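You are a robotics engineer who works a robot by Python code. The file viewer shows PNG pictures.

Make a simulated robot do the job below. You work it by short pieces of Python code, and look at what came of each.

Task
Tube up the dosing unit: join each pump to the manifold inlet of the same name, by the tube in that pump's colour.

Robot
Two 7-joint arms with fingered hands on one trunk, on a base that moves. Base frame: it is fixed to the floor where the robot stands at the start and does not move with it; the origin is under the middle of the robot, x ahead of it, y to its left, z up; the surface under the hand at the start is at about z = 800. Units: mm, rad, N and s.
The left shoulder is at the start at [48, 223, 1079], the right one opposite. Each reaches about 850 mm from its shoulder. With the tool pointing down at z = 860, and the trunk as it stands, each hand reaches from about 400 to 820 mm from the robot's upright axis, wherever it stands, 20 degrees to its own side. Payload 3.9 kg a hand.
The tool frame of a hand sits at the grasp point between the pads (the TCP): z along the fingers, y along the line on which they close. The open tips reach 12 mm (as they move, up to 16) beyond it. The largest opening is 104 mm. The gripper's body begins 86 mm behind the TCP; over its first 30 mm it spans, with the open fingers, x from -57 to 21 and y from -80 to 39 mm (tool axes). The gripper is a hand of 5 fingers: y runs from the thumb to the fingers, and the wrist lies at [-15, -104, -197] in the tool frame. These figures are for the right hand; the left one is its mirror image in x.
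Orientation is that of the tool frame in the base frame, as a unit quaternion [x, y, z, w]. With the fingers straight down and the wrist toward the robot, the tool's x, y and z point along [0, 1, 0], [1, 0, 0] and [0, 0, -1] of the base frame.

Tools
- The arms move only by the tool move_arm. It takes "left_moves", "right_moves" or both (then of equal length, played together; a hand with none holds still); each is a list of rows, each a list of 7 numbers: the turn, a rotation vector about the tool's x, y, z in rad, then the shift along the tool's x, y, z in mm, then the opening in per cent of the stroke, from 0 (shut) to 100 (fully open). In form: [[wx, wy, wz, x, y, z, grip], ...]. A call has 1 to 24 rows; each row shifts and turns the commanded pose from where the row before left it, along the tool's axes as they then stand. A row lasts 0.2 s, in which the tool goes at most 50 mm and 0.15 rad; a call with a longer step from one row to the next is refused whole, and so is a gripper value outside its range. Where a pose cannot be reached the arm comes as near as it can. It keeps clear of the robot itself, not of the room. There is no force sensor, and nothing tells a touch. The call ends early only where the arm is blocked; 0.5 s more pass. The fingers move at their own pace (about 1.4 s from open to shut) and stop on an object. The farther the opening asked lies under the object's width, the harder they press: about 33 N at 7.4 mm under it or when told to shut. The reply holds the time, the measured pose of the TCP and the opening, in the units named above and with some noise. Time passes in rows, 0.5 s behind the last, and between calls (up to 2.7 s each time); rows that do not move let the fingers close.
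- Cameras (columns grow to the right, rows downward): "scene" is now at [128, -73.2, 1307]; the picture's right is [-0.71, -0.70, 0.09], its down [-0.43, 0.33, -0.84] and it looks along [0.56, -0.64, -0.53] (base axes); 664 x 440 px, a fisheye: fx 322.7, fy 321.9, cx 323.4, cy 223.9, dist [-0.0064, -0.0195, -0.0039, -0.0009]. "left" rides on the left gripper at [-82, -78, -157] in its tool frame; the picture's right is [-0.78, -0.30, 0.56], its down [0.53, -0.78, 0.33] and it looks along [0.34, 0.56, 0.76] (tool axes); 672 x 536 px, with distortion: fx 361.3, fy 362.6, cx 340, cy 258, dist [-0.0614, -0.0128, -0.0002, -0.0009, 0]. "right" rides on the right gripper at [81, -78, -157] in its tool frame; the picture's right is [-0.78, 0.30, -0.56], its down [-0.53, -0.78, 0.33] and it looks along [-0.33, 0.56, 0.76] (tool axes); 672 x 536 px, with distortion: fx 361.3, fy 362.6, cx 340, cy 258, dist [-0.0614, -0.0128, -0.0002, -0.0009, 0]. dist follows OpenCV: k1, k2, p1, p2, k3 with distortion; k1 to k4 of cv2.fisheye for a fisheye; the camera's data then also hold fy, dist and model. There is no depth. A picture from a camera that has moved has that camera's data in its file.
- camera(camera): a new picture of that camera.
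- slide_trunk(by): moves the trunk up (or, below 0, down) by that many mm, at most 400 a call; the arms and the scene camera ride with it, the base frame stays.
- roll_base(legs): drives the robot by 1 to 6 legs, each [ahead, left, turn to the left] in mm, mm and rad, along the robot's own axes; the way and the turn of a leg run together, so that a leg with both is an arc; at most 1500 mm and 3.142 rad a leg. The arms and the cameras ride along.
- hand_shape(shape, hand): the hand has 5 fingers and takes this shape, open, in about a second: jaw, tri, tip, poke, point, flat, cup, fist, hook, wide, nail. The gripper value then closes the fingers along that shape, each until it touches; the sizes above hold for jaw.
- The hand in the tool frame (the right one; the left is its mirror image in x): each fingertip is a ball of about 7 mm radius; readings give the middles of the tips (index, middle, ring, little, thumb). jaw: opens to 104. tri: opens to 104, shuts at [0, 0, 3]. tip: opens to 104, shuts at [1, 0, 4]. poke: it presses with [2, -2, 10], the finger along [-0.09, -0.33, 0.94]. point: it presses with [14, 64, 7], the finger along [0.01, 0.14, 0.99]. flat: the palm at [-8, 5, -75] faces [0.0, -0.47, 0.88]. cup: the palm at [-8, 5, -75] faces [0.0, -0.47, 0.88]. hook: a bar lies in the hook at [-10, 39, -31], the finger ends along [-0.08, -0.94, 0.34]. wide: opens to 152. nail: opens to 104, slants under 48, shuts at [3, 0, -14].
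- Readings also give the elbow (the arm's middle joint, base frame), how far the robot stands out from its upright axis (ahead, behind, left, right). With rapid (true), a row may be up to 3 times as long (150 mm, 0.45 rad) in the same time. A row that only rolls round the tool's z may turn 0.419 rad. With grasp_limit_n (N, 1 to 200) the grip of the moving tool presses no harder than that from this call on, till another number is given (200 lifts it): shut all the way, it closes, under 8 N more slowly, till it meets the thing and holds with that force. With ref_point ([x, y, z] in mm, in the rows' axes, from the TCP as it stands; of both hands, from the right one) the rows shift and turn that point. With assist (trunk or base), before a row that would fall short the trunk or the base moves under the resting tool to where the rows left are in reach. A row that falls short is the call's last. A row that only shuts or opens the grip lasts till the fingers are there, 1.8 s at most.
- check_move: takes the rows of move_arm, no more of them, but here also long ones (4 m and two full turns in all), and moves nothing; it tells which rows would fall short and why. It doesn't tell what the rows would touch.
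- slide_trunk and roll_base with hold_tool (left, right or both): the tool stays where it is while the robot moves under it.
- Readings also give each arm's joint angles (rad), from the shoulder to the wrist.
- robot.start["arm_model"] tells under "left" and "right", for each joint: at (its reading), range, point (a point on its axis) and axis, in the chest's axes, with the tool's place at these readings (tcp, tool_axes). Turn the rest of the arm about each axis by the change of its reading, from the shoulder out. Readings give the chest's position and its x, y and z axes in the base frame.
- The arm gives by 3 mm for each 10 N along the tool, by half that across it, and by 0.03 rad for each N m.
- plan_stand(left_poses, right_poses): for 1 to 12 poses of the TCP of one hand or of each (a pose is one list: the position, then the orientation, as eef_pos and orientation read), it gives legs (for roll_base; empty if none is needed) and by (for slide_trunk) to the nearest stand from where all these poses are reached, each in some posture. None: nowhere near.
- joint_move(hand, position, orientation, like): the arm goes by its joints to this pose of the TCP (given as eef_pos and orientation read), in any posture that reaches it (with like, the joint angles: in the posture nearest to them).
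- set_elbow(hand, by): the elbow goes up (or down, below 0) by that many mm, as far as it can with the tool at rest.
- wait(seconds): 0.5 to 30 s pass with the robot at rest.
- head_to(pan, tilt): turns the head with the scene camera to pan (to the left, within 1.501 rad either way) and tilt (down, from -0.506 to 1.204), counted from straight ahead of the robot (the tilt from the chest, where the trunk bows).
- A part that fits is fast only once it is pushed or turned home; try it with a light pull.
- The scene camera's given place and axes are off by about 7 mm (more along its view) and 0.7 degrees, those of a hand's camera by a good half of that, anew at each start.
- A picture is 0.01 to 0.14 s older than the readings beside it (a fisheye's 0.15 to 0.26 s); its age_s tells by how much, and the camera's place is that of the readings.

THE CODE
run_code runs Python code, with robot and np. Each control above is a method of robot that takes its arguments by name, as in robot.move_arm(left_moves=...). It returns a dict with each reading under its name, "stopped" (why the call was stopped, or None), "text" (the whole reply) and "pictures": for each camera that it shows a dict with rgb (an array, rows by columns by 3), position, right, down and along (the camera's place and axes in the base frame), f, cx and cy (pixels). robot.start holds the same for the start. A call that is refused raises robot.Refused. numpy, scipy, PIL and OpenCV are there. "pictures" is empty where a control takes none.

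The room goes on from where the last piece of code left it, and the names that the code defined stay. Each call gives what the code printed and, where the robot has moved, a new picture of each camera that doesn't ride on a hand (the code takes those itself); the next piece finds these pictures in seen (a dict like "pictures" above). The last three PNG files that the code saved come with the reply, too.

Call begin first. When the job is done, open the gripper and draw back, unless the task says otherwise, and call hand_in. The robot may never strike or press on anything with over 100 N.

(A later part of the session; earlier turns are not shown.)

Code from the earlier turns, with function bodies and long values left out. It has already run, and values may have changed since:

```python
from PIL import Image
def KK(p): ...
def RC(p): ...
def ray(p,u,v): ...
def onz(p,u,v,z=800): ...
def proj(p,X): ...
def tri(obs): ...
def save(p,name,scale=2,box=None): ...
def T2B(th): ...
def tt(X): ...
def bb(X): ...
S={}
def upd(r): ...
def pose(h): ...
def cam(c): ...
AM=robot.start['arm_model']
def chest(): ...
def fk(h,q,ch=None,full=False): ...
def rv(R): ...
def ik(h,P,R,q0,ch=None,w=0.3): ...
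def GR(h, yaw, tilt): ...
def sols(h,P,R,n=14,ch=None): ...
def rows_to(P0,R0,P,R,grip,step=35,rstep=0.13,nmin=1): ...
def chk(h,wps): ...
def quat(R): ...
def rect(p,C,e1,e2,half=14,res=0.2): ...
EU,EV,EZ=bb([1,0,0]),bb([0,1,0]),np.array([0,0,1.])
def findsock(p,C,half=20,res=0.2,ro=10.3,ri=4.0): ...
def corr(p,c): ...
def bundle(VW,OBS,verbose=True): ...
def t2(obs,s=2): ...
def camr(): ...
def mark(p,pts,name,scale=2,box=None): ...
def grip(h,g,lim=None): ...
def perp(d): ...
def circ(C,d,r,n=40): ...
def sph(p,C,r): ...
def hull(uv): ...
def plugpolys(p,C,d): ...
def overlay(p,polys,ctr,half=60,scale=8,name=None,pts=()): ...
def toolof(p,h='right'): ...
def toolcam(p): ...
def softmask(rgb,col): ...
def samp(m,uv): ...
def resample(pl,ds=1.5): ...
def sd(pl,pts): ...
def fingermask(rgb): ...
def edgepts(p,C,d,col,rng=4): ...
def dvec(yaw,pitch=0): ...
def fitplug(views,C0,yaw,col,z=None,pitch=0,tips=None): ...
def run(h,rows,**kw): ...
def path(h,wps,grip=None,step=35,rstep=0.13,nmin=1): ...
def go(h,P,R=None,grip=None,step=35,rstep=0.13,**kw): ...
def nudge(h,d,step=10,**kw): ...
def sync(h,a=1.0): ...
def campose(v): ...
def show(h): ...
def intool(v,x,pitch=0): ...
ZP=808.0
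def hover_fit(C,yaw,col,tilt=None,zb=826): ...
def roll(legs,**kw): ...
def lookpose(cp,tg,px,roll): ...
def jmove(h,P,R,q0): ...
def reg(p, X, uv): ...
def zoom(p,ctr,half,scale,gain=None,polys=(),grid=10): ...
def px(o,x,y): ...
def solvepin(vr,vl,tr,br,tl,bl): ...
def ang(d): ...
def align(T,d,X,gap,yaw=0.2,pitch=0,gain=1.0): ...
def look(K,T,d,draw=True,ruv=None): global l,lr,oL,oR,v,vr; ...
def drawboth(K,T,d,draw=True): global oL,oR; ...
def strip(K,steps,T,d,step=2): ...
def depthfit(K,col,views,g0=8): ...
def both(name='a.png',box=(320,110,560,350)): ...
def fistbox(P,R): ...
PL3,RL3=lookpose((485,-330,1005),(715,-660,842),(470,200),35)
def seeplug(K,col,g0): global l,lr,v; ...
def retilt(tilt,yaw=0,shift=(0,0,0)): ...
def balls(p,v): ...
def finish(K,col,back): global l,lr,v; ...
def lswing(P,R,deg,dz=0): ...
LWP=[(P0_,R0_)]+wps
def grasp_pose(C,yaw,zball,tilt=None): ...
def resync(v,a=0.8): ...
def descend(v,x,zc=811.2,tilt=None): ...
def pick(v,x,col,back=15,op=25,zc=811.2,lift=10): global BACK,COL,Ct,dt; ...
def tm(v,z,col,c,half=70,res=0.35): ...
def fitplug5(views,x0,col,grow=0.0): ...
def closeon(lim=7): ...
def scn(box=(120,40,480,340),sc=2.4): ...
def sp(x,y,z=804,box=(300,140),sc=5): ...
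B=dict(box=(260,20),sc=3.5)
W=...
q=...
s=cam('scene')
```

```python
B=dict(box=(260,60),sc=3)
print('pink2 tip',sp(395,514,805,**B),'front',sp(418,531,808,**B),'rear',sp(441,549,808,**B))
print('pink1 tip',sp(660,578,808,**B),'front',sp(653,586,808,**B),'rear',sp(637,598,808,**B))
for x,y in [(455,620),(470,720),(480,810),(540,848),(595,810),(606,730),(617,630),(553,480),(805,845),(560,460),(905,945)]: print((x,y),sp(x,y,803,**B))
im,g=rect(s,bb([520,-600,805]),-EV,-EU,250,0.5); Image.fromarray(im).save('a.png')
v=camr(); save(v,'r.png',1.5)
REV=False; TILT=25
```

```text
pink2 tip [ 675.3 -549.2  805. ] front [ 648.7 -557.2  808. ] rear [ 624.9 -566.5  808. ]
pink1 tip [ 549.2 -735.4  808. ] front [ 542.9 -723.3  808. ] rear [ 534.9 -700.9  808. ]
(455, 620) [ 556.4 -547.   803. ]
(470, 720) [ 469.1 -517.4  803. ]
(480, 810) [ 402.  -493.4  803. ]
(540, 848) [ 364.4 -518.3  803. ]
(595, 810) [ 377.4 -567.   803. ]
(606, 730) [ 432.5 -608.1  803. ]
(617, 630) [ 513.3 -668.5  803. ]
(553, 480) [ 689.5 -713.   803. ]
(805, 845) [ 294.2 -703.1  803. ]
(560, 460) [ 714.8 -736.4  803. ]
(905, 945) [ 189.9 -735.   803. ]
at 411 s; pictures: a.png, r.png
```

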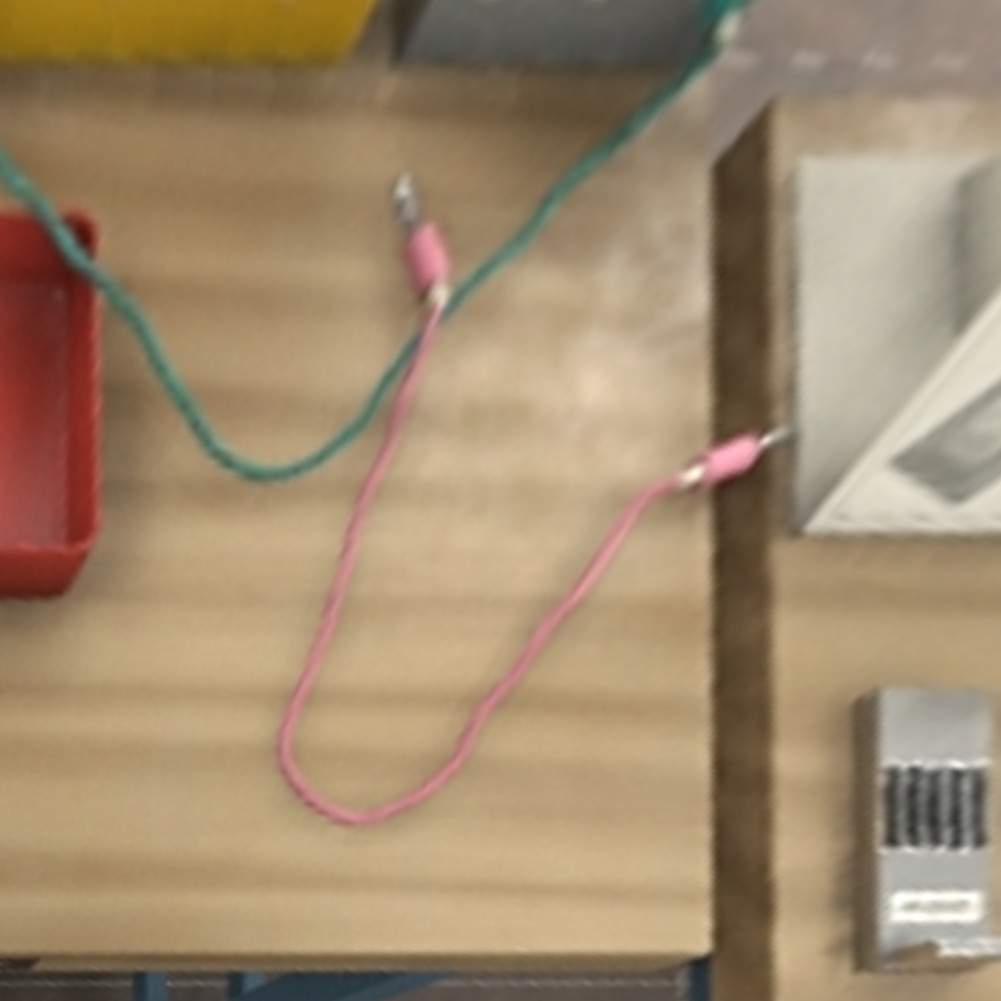

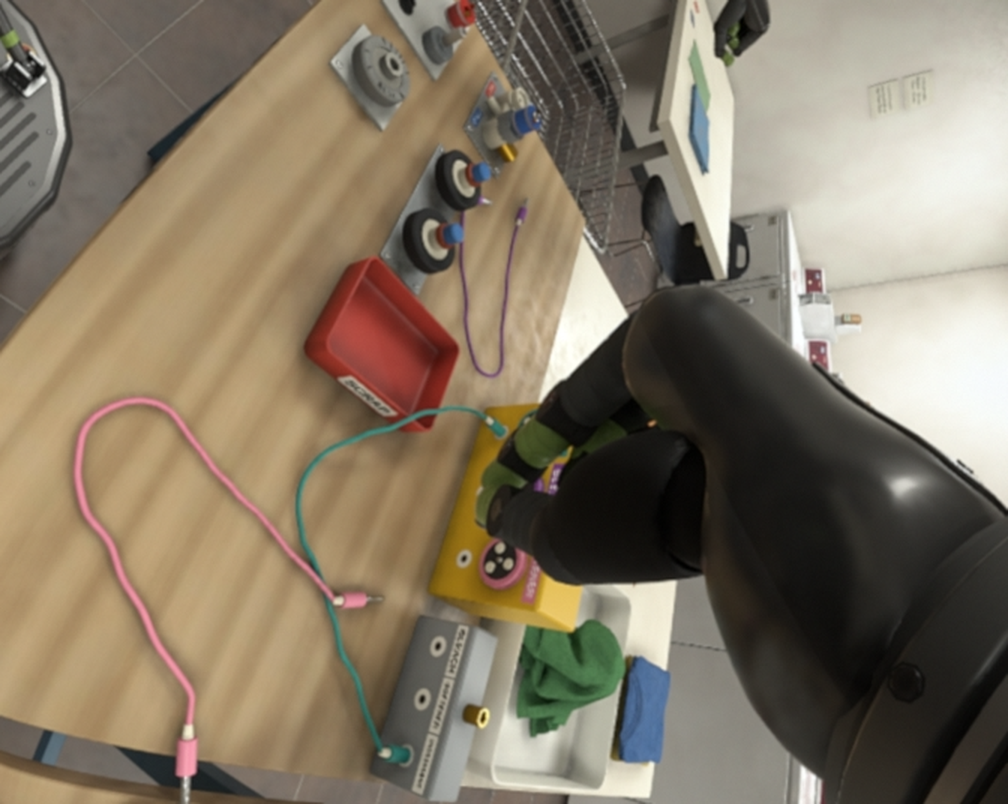

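```python
def sx(x,y,box=(260,60),sc=3): return (box[0]+(x+.5)/sc-.5,box[1]+(y+.5)/sc-.5)
def rx(x,y,sc=1.5): return ((x+.5)/sc-.5,(y+.5)/sc-.5)
for nm,a,b in [('p1 rear',(636,599),(188,740)),('p1 front',(653,586),(186,775)),('p2 rear',(440,549),(343,600)),('p2 front',(418,531),(366,600))]:
    X,e=tri([(s,*sx(*a)),(v,*rx(*b))]); print(nm,tt(X),e)
im,g=rect(v,bb([520,-600,804]),-EV,-EU,250,0.5); Image.fromarray(im).save('a.png')
save(s,'s.png',10,box=(440,225,510,295))
```

```text
p1 rear [ 543.3 -714.3  791.7] [2.4488834564896265, 2.448883456489519]
p1 front [ 553.2 -739.4  791.5] [1.757331089377447, 1.7573310893775191]
p2 rear [ 634.8 -573.8  796.1] [0.9131818787313423, 0.9131818787312885]
p2 front [ 661.1 -565.5  796.3] [0.7927253833362233, 0.7927253833362297]
at 411 s; pictures: a.png, s.png
```

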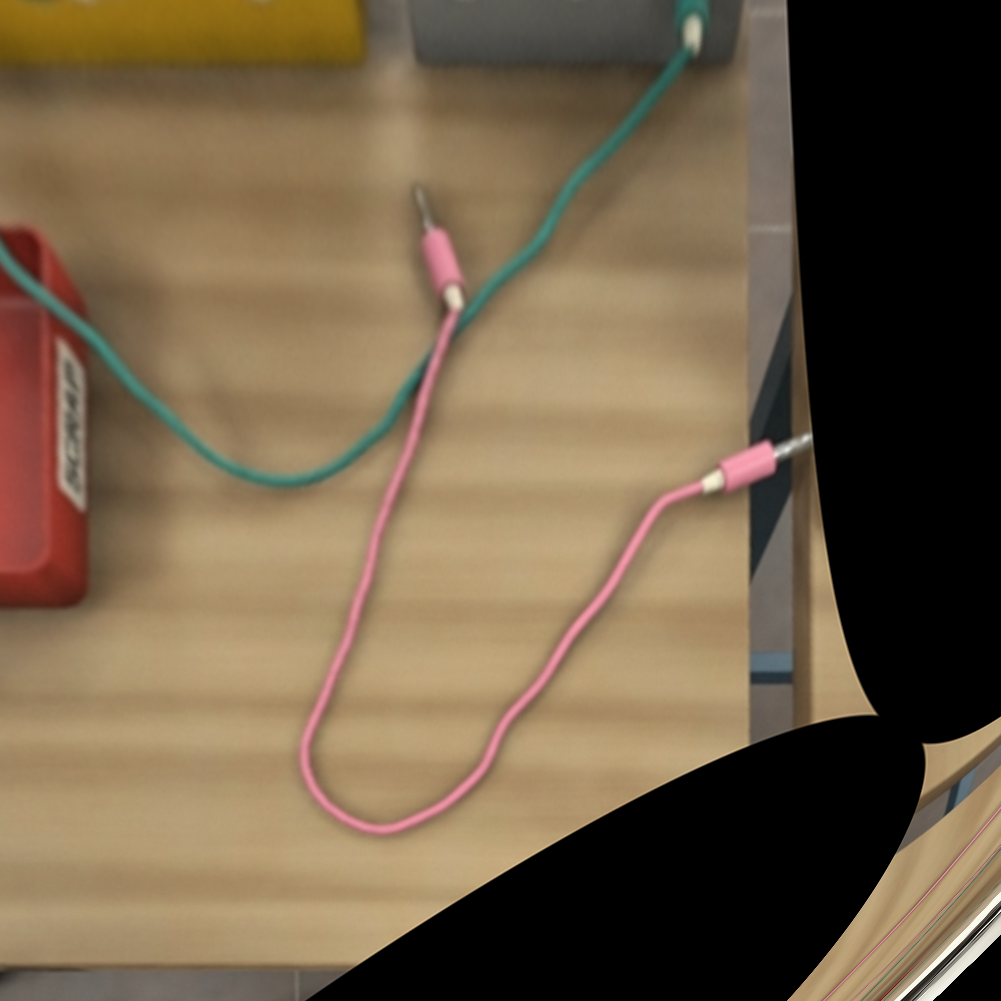

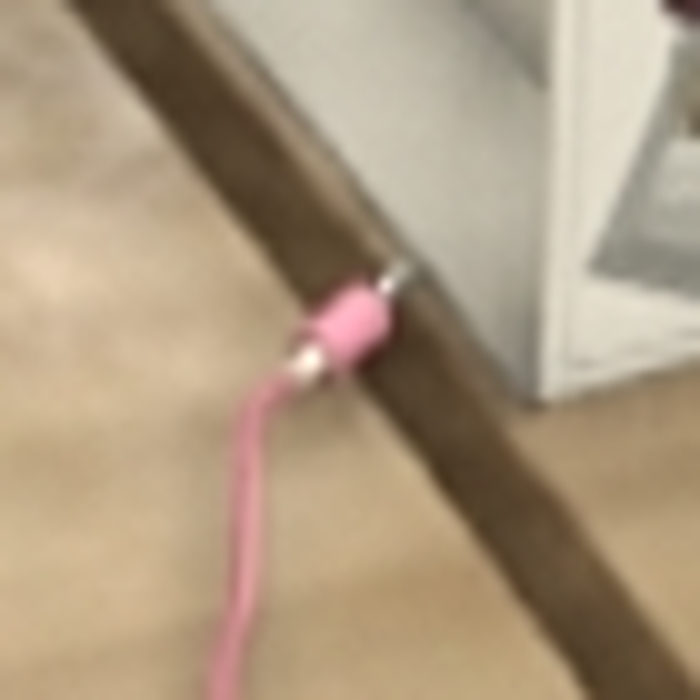

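```python
rg=np.array(AM['right']['range'])
for pos in [(480,-660,812),(480,-590,812),(560,-600,812)]:
  for tilt in (0,25):
    q=np.array(S['right_joint angles']); print(pos,tilt)
    for yaw in range(150,-101,-10):
        q,e=ik('right',bb(pos),GR('right',yaw,tilt),q,w=1.0)
        if yaw%30==0 or yaw<0 and yaw%20==0: print('  ',yaw,np.round(q,2).tolist(),'%.1f'%e,tt(fk('right',q,None,True)[2][3]).round())
```

```text
(480, -660, 812) 0
   150 [1.37, 1.33, -1.37, 1.36, 2.12, -1.14, -1.2] 0.0 [ 141. -744. 1051.]
   120 [1.36, 1.47, -1.41, 1.63, 1.83, -0.8, -0.51] 0.0 [ 100. -754. 1064.]
   90 [1.36, 1.5, -1.43, 1.84, 1.21, -0.79, 0.48] 0.0 [  89. -755. 1067.]
   60 [1.36, 1.43, -1.41, 1.94, 0.85, -1.13, 1.23] 0.0 [ 113. -751. 1059.]
   30 [1.37, 1.27, -1.4, 1.9, 0.79, -1.55, 1.72] 0.0 [ 160. -737. 1044.]
   0 [1.38, 1.1, -1.36, 1.73, 0.88, -1.87, 2.12] 0.0 [ 207. -713. 1030.]
   -20 [1.49, 1.01, -1.48, 1.57, 1.04, -1.98, 2.4] 0.0 [ 235. -698. 1040.]
   -30 [1.59, 0.97, -1.61, 1.48, 1.18, -1.98, 2.55] 0.0 [ 248. -690. 1054.]
   -40 [1.65, 0.93, -1.7, 1.38, 1.3, -1.98, 2.69] 0.0 [ 259. -682. 1064.]
   -60 [1.71, 0.87, -1.82, 1.19, 1.53, -1.98, 2.92] 0.0 [ 276. -667. 1075.]
   -80 [1.97, 0.66, -2.54, 0.95, 2.19, -1.76, 2.97] 7.3 [ 310. -621. 1133.]
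   -90 [1.89, 0.62, -2.54, 0.74, 2.31, -1.85, 2.97] 18.5 [ 322. -610. 1111.]
   -100 [1.76, 0.55, -2.54, 0.45, 2.42, -1.98, 2.97] 28.1 [ 335. -592. 1077.]
(480, -660, 812) 25
   150 [1.37, 1.02, -1.26, 0.77, 2.17, -1.66, -1.18] 0.0 [ 228. -699. 1022.]
   120 [1.24, 1.31, -1.26, 1.2, 2.27, -1.16, -0.72] 0.0 [ 145. -741. 1037.]
   90 [1.19, 1.52, -1.32, 1.58, 2.05, -0.66, -0.09] 0.0 [  83. -756. 1065.]
   60 [1.17, 1.6, -1.35, 1.88, 1.08, -0.57, 1.24] 0.0 [  60. -758. 1077.]
   30 [1.18, 1.51, -1.35, 2.05, 0.63, -1.06, 2.05] 0.0 [  85. -755. 1063.]
   0 [1.21, 1.29, -1.32, 2.02, 0.62, -1.61, 2.48] 0.0 [ 147. -740. 1032.]
   -20 [1.23, 1.14, -1.29, 1.9, 0.69, -1.9, 2.73] 0.0 [ 190. -719. 1013.]
   -30 [1.33, 1.07, -1.39, 1.82, 0.78, -1.98, 2.88] 0.0 [ 212. -708. 1019.]
   -40 [1.44, 1.03, -1.5, 1.71, 0.91, -1.98, 2.97] 12.8 [ 228. -701. 1032.]
   -60 [1.61, 0.89, -1.69, 1.32, 1.19, -1.98, 2.97] 52.8 [ 270. -672. 1055.]
   -80 [1.72, 0.39, -2.54, 0.48, 2.02, -1.95, 2.97] 61.5 [ 357. -543. 1066.]
   -90 [1.62, 0.35, -2.54, 0.26, 2.08, -1.98, 2.97] 59.1 [ 359. -532. 1037.]
   -100 [1.54, 0.32, -2.54, 0.06, 2.13, -1.98, 2.97] 66.1 [ 357. -523. 1011.]
(480, -590, 812) 0
   150 [1.38, 1.32, -1.39, 1.57, 2.02, -1.02, -0.98] 0.0 [ 145. -742. 1050.]
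   120 [1.39, 1.42, -1.43, 1.81, 1.6, -0.77, -0.19] 0.0 [ 114. -751. 1060.]
   90 [1.37, 1.42, -1.43, 1.99, 1.02, -0.9, 0.76] 0.0 [ 114. -751. 1059.]
   60 [1.36, 1.31, -1.41, 2.05, 0.77, -1.3, 1.4] 0.0 [ 149. -741. 1046.]
   30 [1.37, 1.13, -1.39, 1.98, 0.78, -1.71, 1.86] 0.0 [ 198. -718. 1031.]
   0 [1.43, 0.98, -1.43, 1.79, 0.94, -1.98, 2.29] 0.0 [ 242. -690. 1028.]
   -20 [1.63, 0.9, -1.68, 1.63, 1.21, -1.98, 2.62] 0.0 [ 268. -673. 1060.]
   -30 [1.68, 0.86, -1.75, 1.55, 1.33, -1.98, 2.76] 0.0 [ 278. -665. 1069.]
   -40 [1.71, 0.83, -1.79, 1.46, 1.44, -1.98, 2.88] 0.0 [ 285. -658. 1075.]
   -60 [2.07, 0.59, -2.54, 1.27, 2.08, -1.65, 2.97] 5.2 [ 316. -601. 1162.]
   -80 [1.95, 0.54, -2.54, 0.94, 2.3, -1.79, 2.97] 30.1 [ 331. -589. 1131.]
   -90 [1.85, 0.5, -2.54, 0.7, 2.41, -1.91, 2.97] 43.1 [ 342. -576. 1103.]
   -100 [1.76, 0.48, -2.54, 0.5, 2.5, -1.98, 2.97] 55.9 [ 346. -570. 1079.]
(480, -590, 812) 25
   150 [1.35, 1.08, -1.31, 1.1, 2.22, -1.47, -0.99] 0.0 [ 212. -710. 1024.]
   120 [1.28, 1.32, -1.33, 1.45, 2.2, -0.99, -0.53] 0.0 [ 141. -743. 1042.]
   90 [1.27, 1.49, -1.4, 1.79, 1.74, -0.58, 0.28] 0.0 [  91. -755. 1063.]
   60 [1.23, 1.52, -1.4, 2.05, 0.82, -0.72, 1.55] 0.0 [  82. -756. 1066.]
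   30 [1.22, 1.38, -1.38, 2.17, 0.56, -1.28, 2.19] 0.0 [ 124. -748. 1044.]
   0 [1.24, 1.13, -1.35, 2.09, 0.61, -1.81, 2.61] 0.0 [ 191. -718. 1013.]
   -20 [1.45, 0.99, -1.55, 1.95, 0.82, -1.98, 2.95] 0.0 [ 238. -694. 1029.]
   -30 [1.46, 0.97, -1.53, 1.85, 0.91, -1.98, 2.97] 20.8 [ 244. -690. 1031.]
   -40 [1.5, 0.94, -1.54, 1.72, 1.01, -1.98, 2.97] 43.0 [ 254. -683. 1036.]
   -60 [1.75, 0.64, -1.97, 1.14, 1.48, -1.98, 2.97] 79.2 [ 322. -612. 1083.]
   -80 [1.71, 0.28, -2.54, 0.48, 2.09, -1.98, 2.97] 80.1 [ 367. -510. 1064.]
   -90 [1.65, 0.28, -2.54, 0.34, 2.15, -1.98, 2.97] 86.3 [ 366. -509. 1046.]
   -100 [1.58, 0.26, -2.54, 0.17, 2.19, -1.98, 2.97] 98.6 [ 364. -504. 1023.]
(560, -600, 812) 0
   150 [1.39, 1.06, -1.3, 1.18, 2.0, -1.16, -1.09] 0.0 [ 218. -707. 1030.]
   120 [1.4, 1.2, -1.38, 1.48, 1.67, -0.85, -0.33] 0.0 [ 182. -728. 1041.]
   90 [1.41, 1.21, -1.4, 1.68, 1.11, -0.9, 0.59] 0.0 [ 177. -730. 1043.]
   60 [1.4, 1.12, -1.39, 1.73, 0.82, -1.25, 1.25] 0.0 [ 203. -716. 1034.]
   30 [1.42, 0.96, -1.38, 1.64, 0.77, -1.62, 1.71] 0.0 [ 245. -688. 1024.]
   0 [1.42, 0.79, -1.34, 1.42, 0.82, -1.91, 2.07] 0.0 [ 284. -650. 1015.]
   -20 [1.53, 0.7, -1.48, 1.21, 1.01, -1.98, 2.35] 0.0 [ 309. -626. 1034.]
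   -30 [1.59, 0.65, -1.59, 1.1, 1.15, -1.98, 2.48] 0.0 [ 320. -613. 1047.]
   -40 [1.63, 0.6, -1.68, 0.97, 1.29, -1.98, 2.59] 0.0 [ 330. -599. 1056.]
   -60 [1.68, 0.49, -1.85, 0.69, 1.56, -1.98, 2.77] 0.0 [ 347. -568. 1065.]
   -80 [1.69, 0.31, -2.37, 0.27, 2.17, -1.98, 2.83] 0.2 [ 365. -517. 1059.]
   -90 [1.69, 0.31, -2.54, 0.24, 2.41, -1.98, 2.95] 5.4 [ 364. -520. 1058.]
   -100 [1.66, 0.33, -2.54, 0.16, 2.49, -1.98, 2.97] 23.8 [ 362. -525. 1048.]
(560, -600, 812) 25
   150 [1.49, 0.6, -1.22, 0.2, 2.01, -1.75, -1.29] 0.3 [ 325. -600. 1027.]
   120 [1.28, 1.04, -1.16, 1.03, 2.09, -1.18, -0.59] 0.0 [ 218. -703. 1011.]
   90 [1.24, 1.26, -1.26, 1.47, 1.78, -0.72, 0.17] 0.0 [ 158. -736. 1030.]
   60 [1.19, 1.31, -1.25, 1.76, 0.96, -0.76, 1.33] 0.0 [ 143. -741. 1033.]
   30 [1.18, 1.19, -1.22, 1.87, 0.61, -1.25, 2.01] 0.0 [ 174. -727. 1014.]
   0 [1.21, 0.97, -1.2, 1.78, 0.55, -1.74, 2.41] 0.0 [ 230. -689.  989.]
   -20 [1.25, 0.82, -1.2, 1.61, 0.58, -1.98, 2.64] 0.0 [ 266. -656.  980.]
   -30 [1.44, 0.77, -1.46, 1.5, 0.8, -1.98, 2.86] 0.0 [ 289. -645. 1015.]
   -40 [1.53, 0.71, -1.57, 1.36, 0.95, -1.98, 2.97] 6.9 [ 306. -629. 1032.]
   -60 [1.63, 0.44, -1.81, 0.76, 1.27, -1.98, 2.97] 33.0 [ 353. -552. 1051.]
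   -80 [1.57, 0.12, -2.54, 0.06, 2.01, -1.98, 2.97] 17.6 [ 371. -457. 1018.]
   -90 [1.58, 0.15, -2.54, 0.06, 2.08, -1.98, 2.97] 31.3 [ 370. -469. 1022.]
   -100 [1.59, 0.19, -2.54, 0.06, 2.14, -1.98, 2.97] 58.4 [ 369. -482. 1025.]
at 411 s; pictures: none, as the robot has not moved
```

```python
grip('right',25)
W=[(bb([420,-560,1080]),GR('right',150,-10)),(bb([440,-570,1030]),GR('right',100,0)),(bb([470,-600,980]),GR('right',50,0)),(bb([490,-640,930]),GR('right',5,0)),(bb([497,-668,880]),GR('right',-22,0))]
chk('right',W)
```

```text
width 24.2 [[0.6, 19.8, 3.9], [-9.0, -3.8, -47.3], [-25.6, -7.2, -56.0], [-36.9, -7.5, -61.7], [-0.1, -20.1, 3.4]]
9 rows: every row is in reach
right fingertips at the last pose, as now bent (base frame): [[206.0, -812.0, 875.0], [216.0, -789.0, 926.0], [206.0, -776.0, 935.0], [199.0, -768.0, 941.0], [234.0, -783.0, 876.0]]
at 412 s; pictures: scene
```

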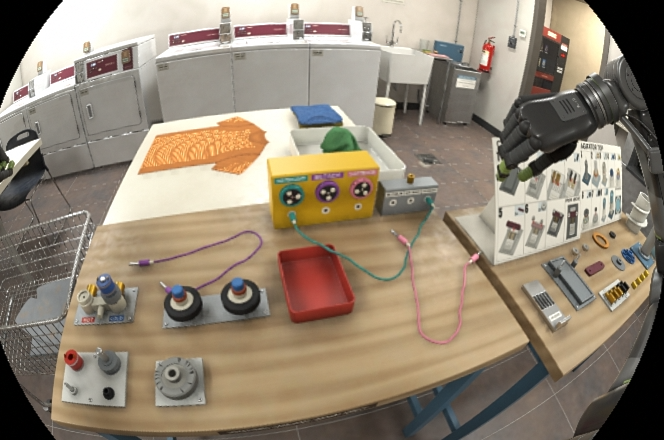

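```python
run('right',path('right',W,step=25,rstep=0.13))
show('right')
go('right',bb([497,-668,850]),None,step=15)
v=camr(); save(v,'r.png',1.5)
im,g=rect(v,bb([500,-670,803.5]),-EV,-EU,100,0.2); Image.fromarray(im).save('a.png'); print(tt(campose(v)[0]))
```

```text
right pos [ 494.1 -665.2  879.7] cmd [ 497. -668.  880.] rot err mrad [ 7.8 -7.4 -0.4] w 24.5 q [1.77, 0.99, -1.66, 1.5, 1.18, -2.02, 2.37] elbow [ 243.6 -694.9 1087.7]
[ 491.7 -664.4  848. ]
at 421 s; pictures: scene, r.png, a.png
```

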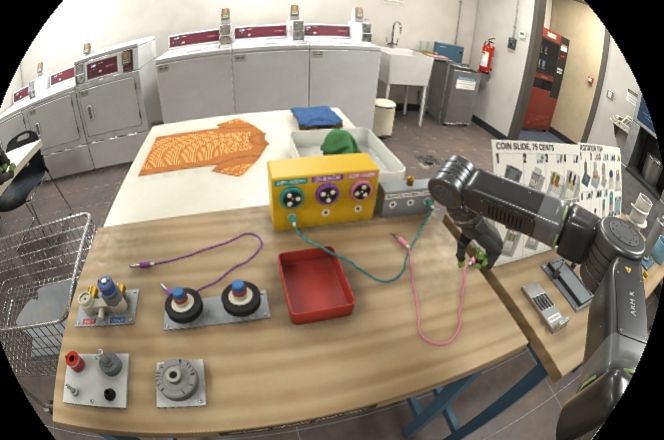

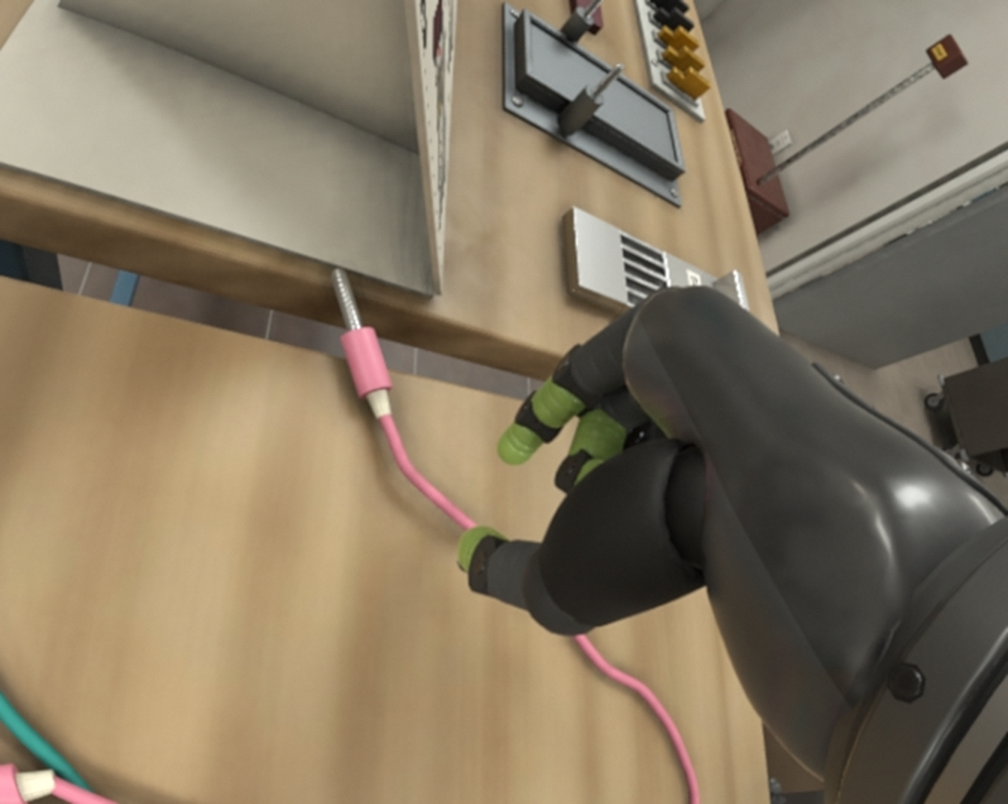

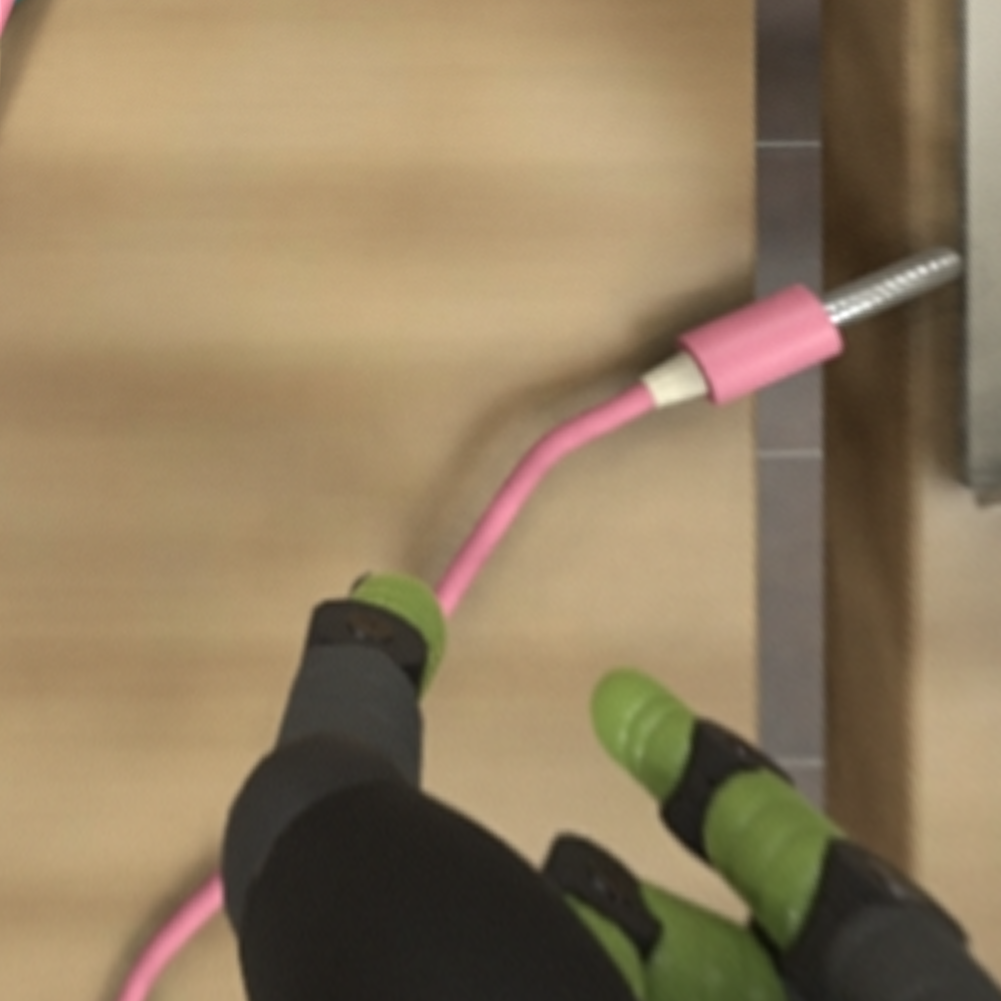

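```python
grip('right',20)
go('right',bb([499,-669.5,825]),GR('right',-20,0),step=10)
v0=camr(); print(tt(campose(v0)[0])); show('right')
go('right',bb([499,-669.5,812]),None,step=5)
v1=camr(); print(tt(campose(v1)[0]))
grip('right',0,7); upd(robot.wait(seconds=0.5)); print(S['right_fingertips'])
v2=camr()
Image.fromarray(np.hstack([zoom(v,(300,310),100,3,grid=50)[0] for v in (v0,v1,v2)])).save('a.png')
```

```text
width 21.5 [[0.2, 11.6, 2.4], [-8.0, -4.0, -50.4], [-25.0, -7.0, -58.0], [-35.9, -8.1, -64.7], [-0.2, -13.4, 0.7]]
[ 493.1 -667.   825.2]
right pos [ 494.6 -665.1  824.5] cmd [ 499.  -669.5  825. ] rot err mrad [  4.7 -10.3   0.3] w 20.5 q [1.74, 0.97, -1.8, 1.48, 1.19, -1.87, 2.4] elbow [ 248.7 -693.  1083.5]
[ 493.7 -665.3  813.4]
width 8.8 [[0.9, 11.0, 3.9], [-8.1, -4.7, -47.1], [-25.1, -7.6, -55.9], [-35.5, -7.8, -62.2], [0.9, -8.6, 3.2]]
[[1.4, 9.0, 5.0], [-8.1, -4.7, -47.1], [-25.1, -7.6, -55.9], [-35.5, -7.8, -62.2], [0.1, -6.7, 4.0]]
at 425 s; pictures: scene, a.png
```

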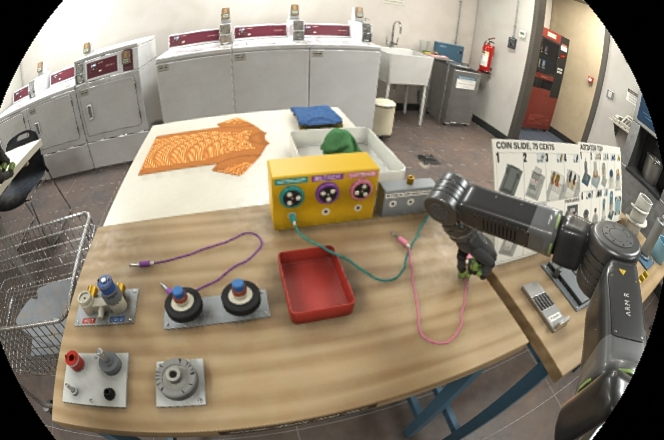

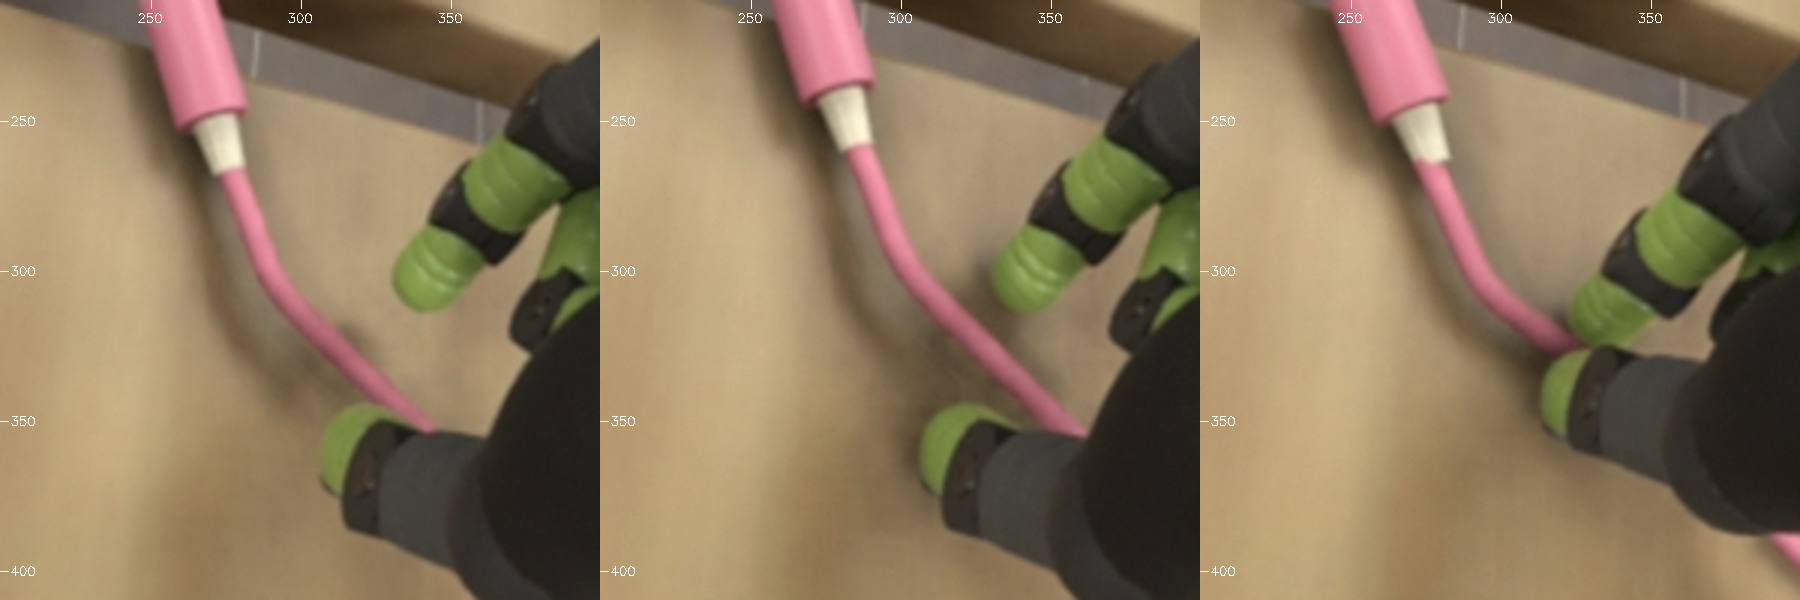

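```python
nudge('right',[-6,25,0],step=4); v0=camr()
nudge('right',[-4,35,0],step=5); v1=camr(); print(S['right_fingertips'])
Image.fromarray(np.hstack([zoom(v,(300,280),140,3,grid=50)[0] for v in (v0,v1)])).save('a.png')
```

```text
[[1.4, 6.7, 4.9], [-7.9, -2.0, -58.4], [-25.1, -3.8, -66.6], [-37.3, -6.8, -70.8], [0.3, -7.7, 3.8]]
at 429 s; pictures: scene, a.png
```

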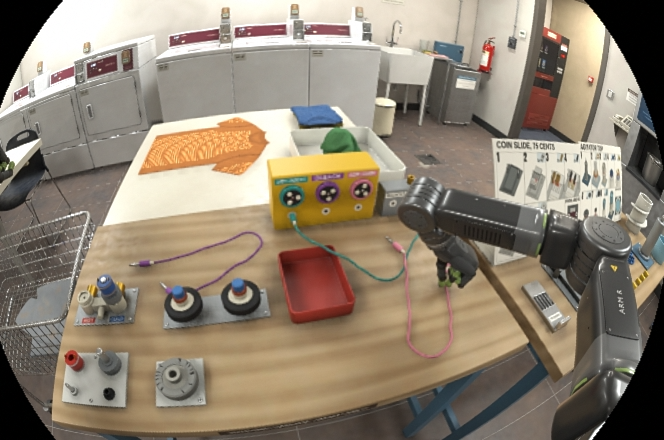

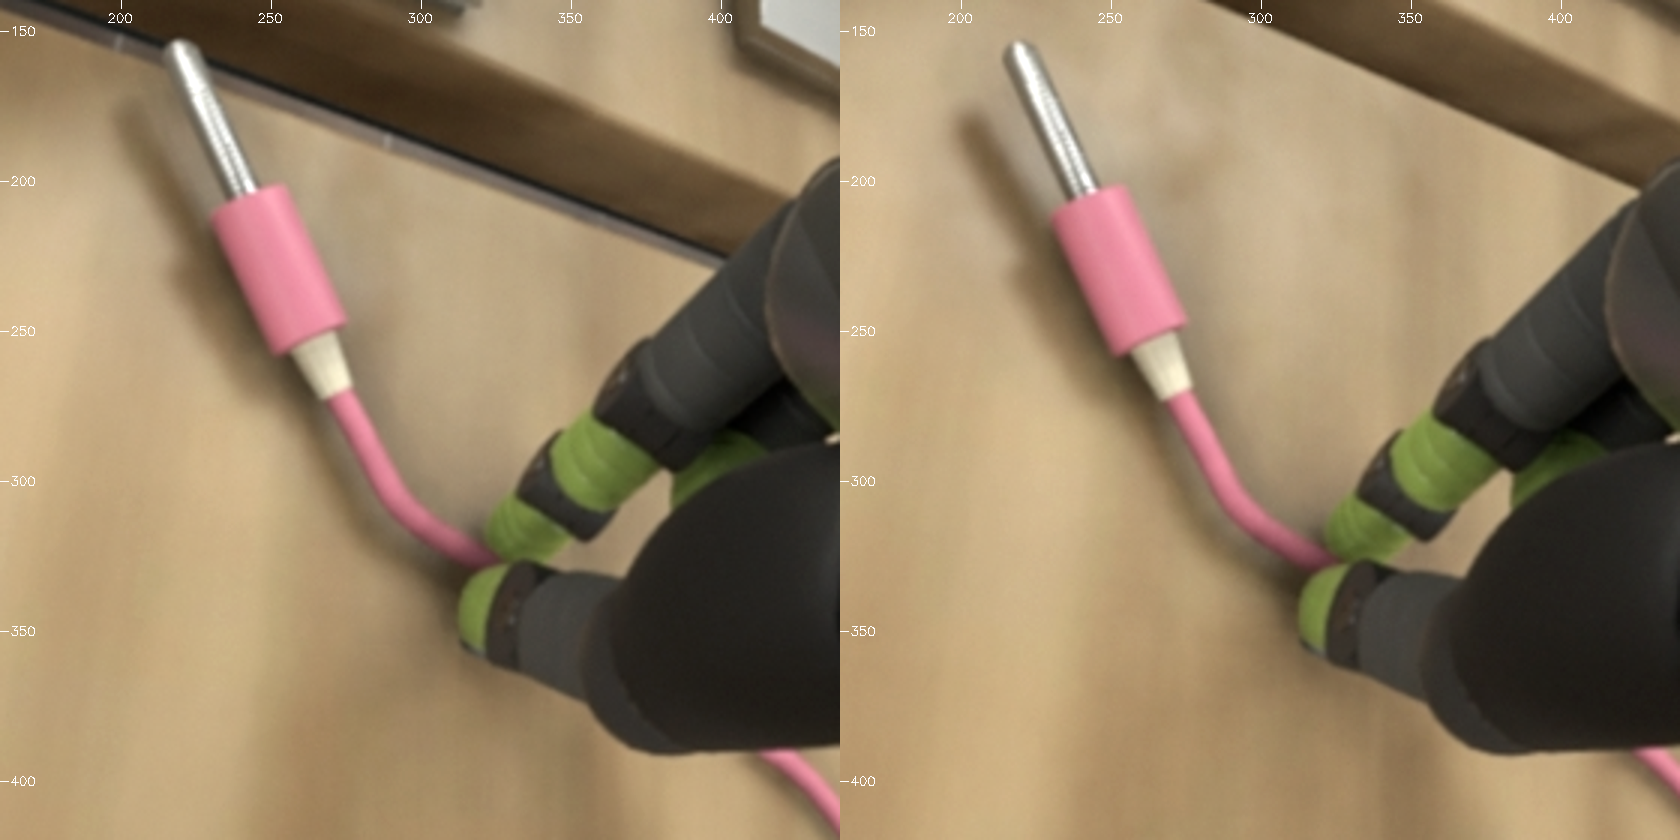

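```python
go('right',bb([490,-615,812.5]),GR('right',10,0),step=5,rstep=0.06); v0=camr()
go('right',bb([492,-622,812.5]),GR('right',42,0),step=5,rstep=0.06); v1=camr(); print(S['right_fingertips']); show('right')
Image.fromarray(np.hstack([rect(v,bb([500,-600,804]),-EV,-EU,200,0.5)[0] for v in (v0,v1)])).save('a.png')
```

```text
[[1.4, 6.7, 4.9], [-7.9, -2.0, -58.4], [-25.1, -3.8, -66.6], [-37.3, -6.8, -70.8], [0.3, -7.7, 3.8]]
right pos [ 487.5 -617.4  813.7] cmd [ 492.  -622.   812.5] rot err mrad [ 8.2 -0.5 -1.1] w 0.0 q [1.75, 1.23, -1.86, 1.96, 0.85, -1.39, 1.7] elbow [ 174.8 -734.8 1079.8]
at 434 s; pictures: scene, a.png
```

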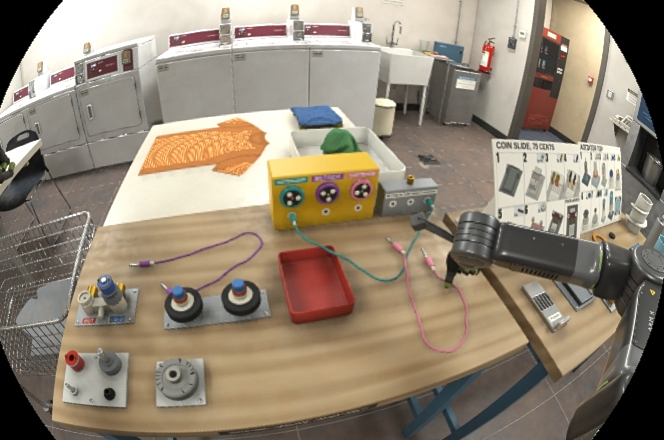

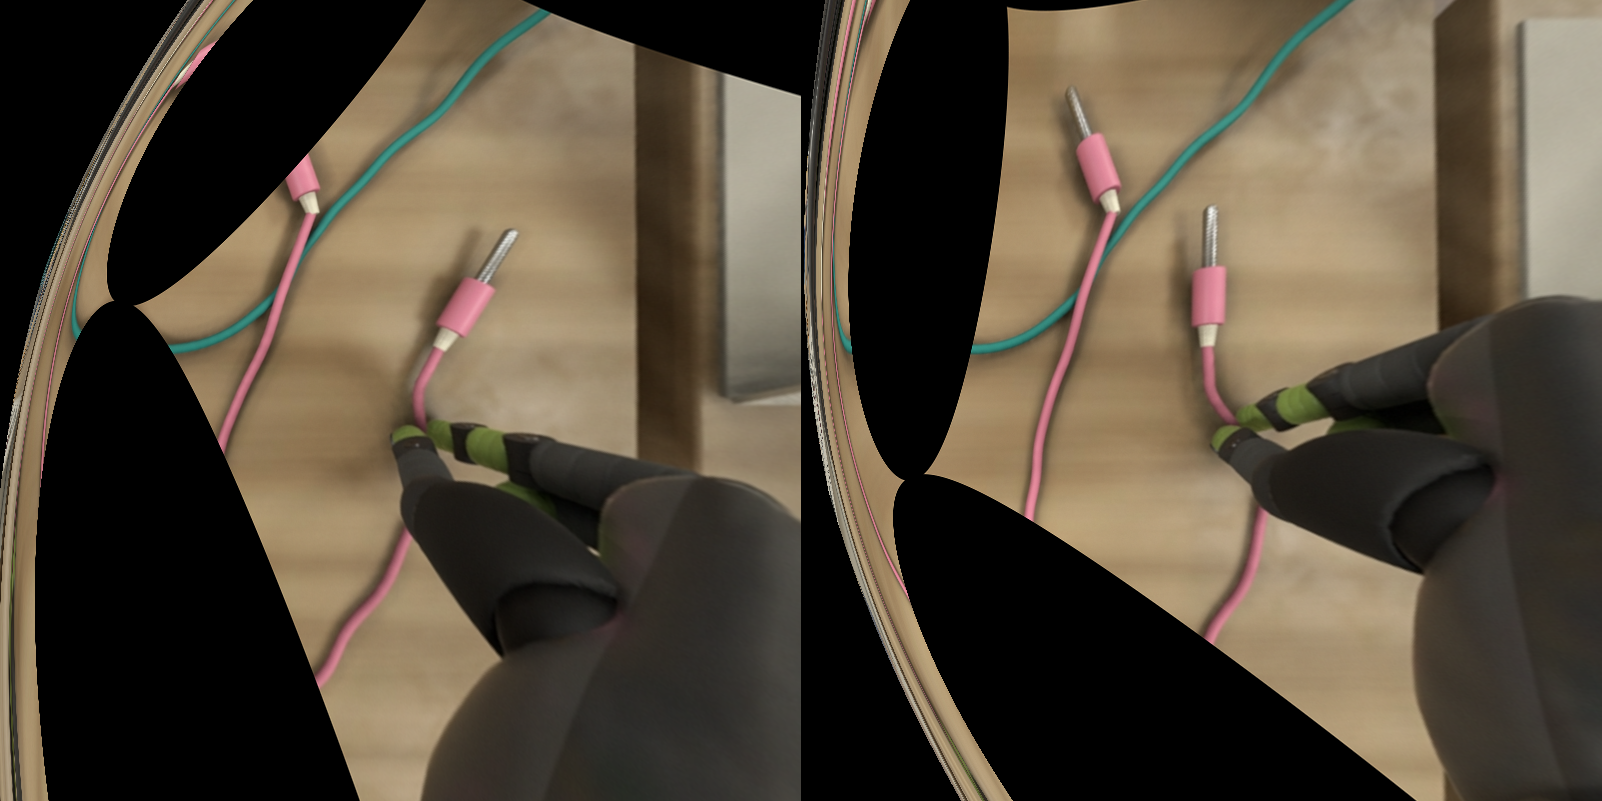

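```python
grip('right',25)
nudge('right',[0,0,40],step=8)
go('right',bb([540,-590,890]),GR('right',15,20),step=15)
v=camr(); im,g=rect(v,bb([570,-580,808]),-EV,-EU,150,0.3); Image.fromarray(im).save('a.png')
```

```text
width 29.3 [[0.3, 18.7, 1.8], [-7.6, -2.4, -49.0], [-24.9, -6.3, -57.5], [-35.7, -8.1, -63.7], [0.5, -12.7, 0.8]]
at 439 s; pictures: scene, a.png
```

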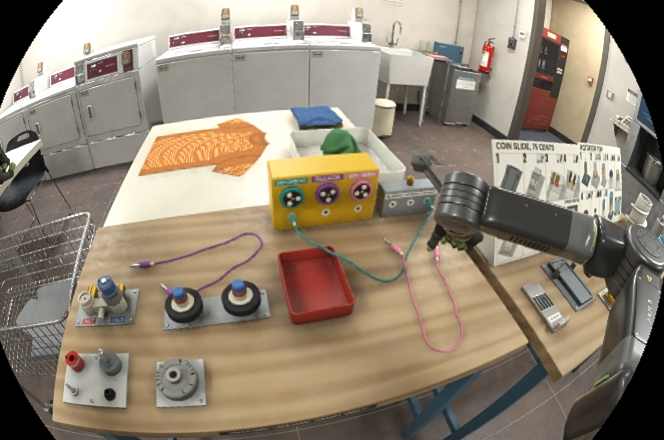

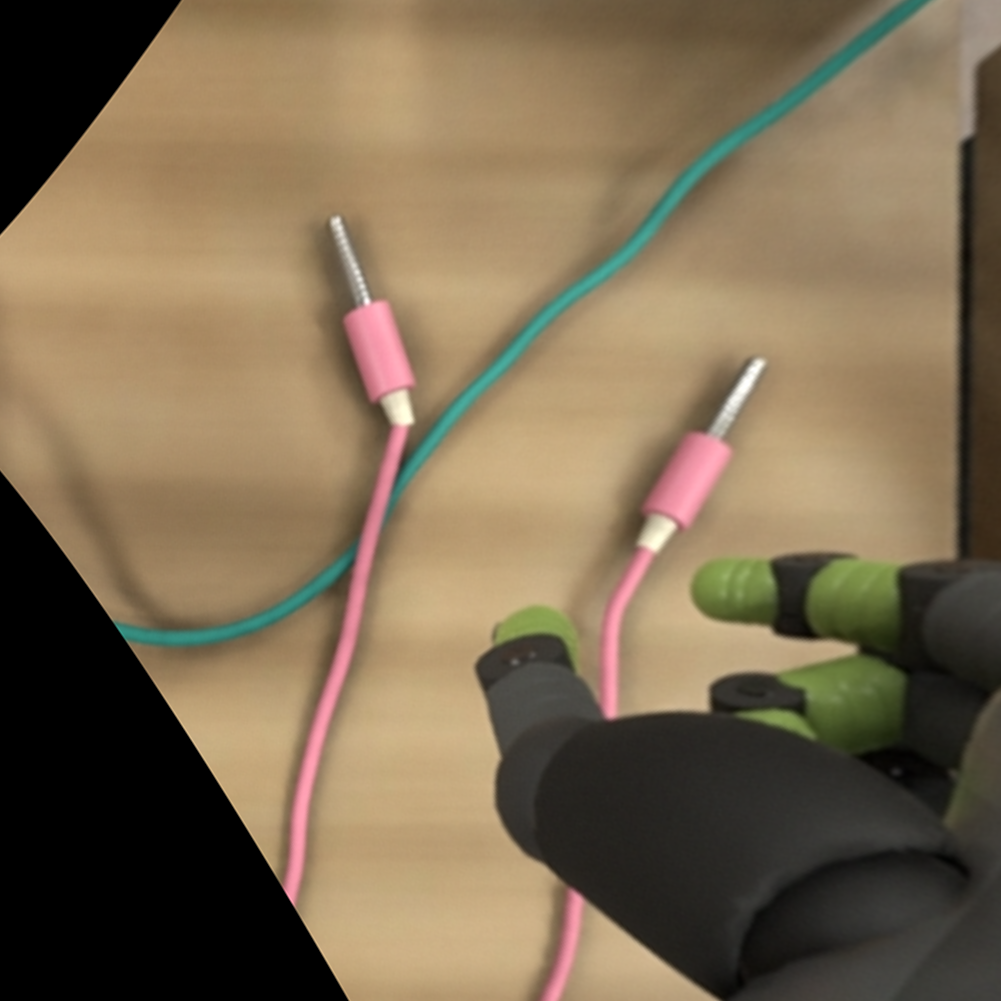

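```python
REV=False; TILT=25; BACK=13
x=fitplug([v],[588.6,-642,ZP],-31,'pink',z=ZP); x2=fitplug([v],[627.6,-540,ZP],19,'pink',z=ZP)
P,R=grasp_pose(x[:3],x[3],828); chk('right',[(P,R)])
P,R=grasp_pose(x[:3],x[3],809); chk('right',[(P,R)])
print(tt(PL3), [ (tt(p).round().tolist()) for p,r in LWP])
```

```text
fit [ 586.6 -642.3  808.   -31.1] n [50] rms 0.49 mean 0.45
fit [ 626.6 -539.4  808.    18.4] n [62] rms 0.88 mean 0.83
2 rows: every row is in reach
right fingertips at the last pose, as now bent (base frame): [[288.0, -808.0, 827.0], [289.0, -770.0, 870.0], [280.0, -754.0, 870.0], [273.0, -743.0, 872.0], [320.0, -782.0, 828.0]]
2 rows: every row is in reach
right fingertips at the last pose, as now bent (base frame): [[288.0, -807.0, 808.0], [289.0, -770.0, 851.0], [280.0, -754.0, 851.0], [273.0, -743.0, 853.0], [320.0, -782.0, 809.0]]
[ 644.3 -405.6  925.3] [[644.0, -406.0, 925.0], [624.0, -396.0, 1025.0], [717.0, -177.0, 1045.0], [729.0, 61.0, 1075.0], [670.0, 267.0, 1095.0]]
at 439 s; pictures: scene
```

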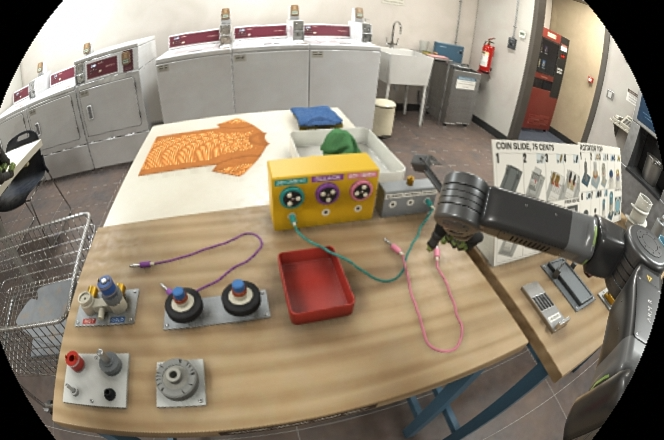

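```python
v,x=hover_fit(x[:2],x[3],'pink',zb=828); show('right')
pick(v,x,'pink',back=13,op=25)
```

```text
fit [ 585.2 -641.8  808.   -29.9] n [54] rms 0.53 mean 0.34
right pos [ 569.  -630.8  830.9] cmd [ 573.5 -634.9  830.9] rot err mrad [ 2.8 -9.1  1.7] w 27.1 q [1.68, 0.8, -1.76, 1.43, 0.99, -1.84, 2.87] elbow [ 288.1 -652.7 1069.1]
resync [-5.2  3.8 -0.1] [ 2.1 -8.8  0.6]
fit [ 586.4 -639.9  808.   -29.6] n [76] rms 0.94 mean 0.84
resync [ 0.3  2.  -0.5] [ 1.2 -3.9  2.2]
trim [ 1.6 -0.9  0. ]
fit [ 586.8 -642.7  808.   -30.2] n [76] rms 1.06 mean 0.94
in tool (array([12.1, -0.7, 10.6]), array([0.9, 0. , 0.4]))
right pos [ 574.5 -635.3  812.9] cmd [ 573.8 -634.5  811.2] rot err mrad [ 3.2 -0.7  0.8] w 27.2 q [1.64, 0.79, -1.76, 1.41, 0.96, -1.79, 2.87] elbow [ 289.  -650.4 1058.6]
[[0.0, 19.7, 3.3], [-8.3, -3.6, -47.1], [-24.3, -7.1, -55.6], [-35.9, -7.9, -61.3], [0.0, -21.4, 3.0]]
width 13.4 [[0.8, 13.3, 3.8], [-8.3, -3.6, -47.1], [-24.3, -7.1, -55.6], [-35.9, -7.9, -61.3], [1.0, -16.0, 3.2]]
fit [ 588.5 -640.6  808.   -20.4] n [36] rms 1.06 mean -0.22
in tool [12.8 -3.2 10.5] [0.895, -0.168, 0.414]
[[1.6, 10.6, 4.2], [-8.6, -3.1, -54.6], [-24.8, -6.3, -62.0], [-35.7, -6.0, -66.4], [-0.5, -14.9, 3.0]] 9.9
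at 445 s; pictures: scene, a.png
```

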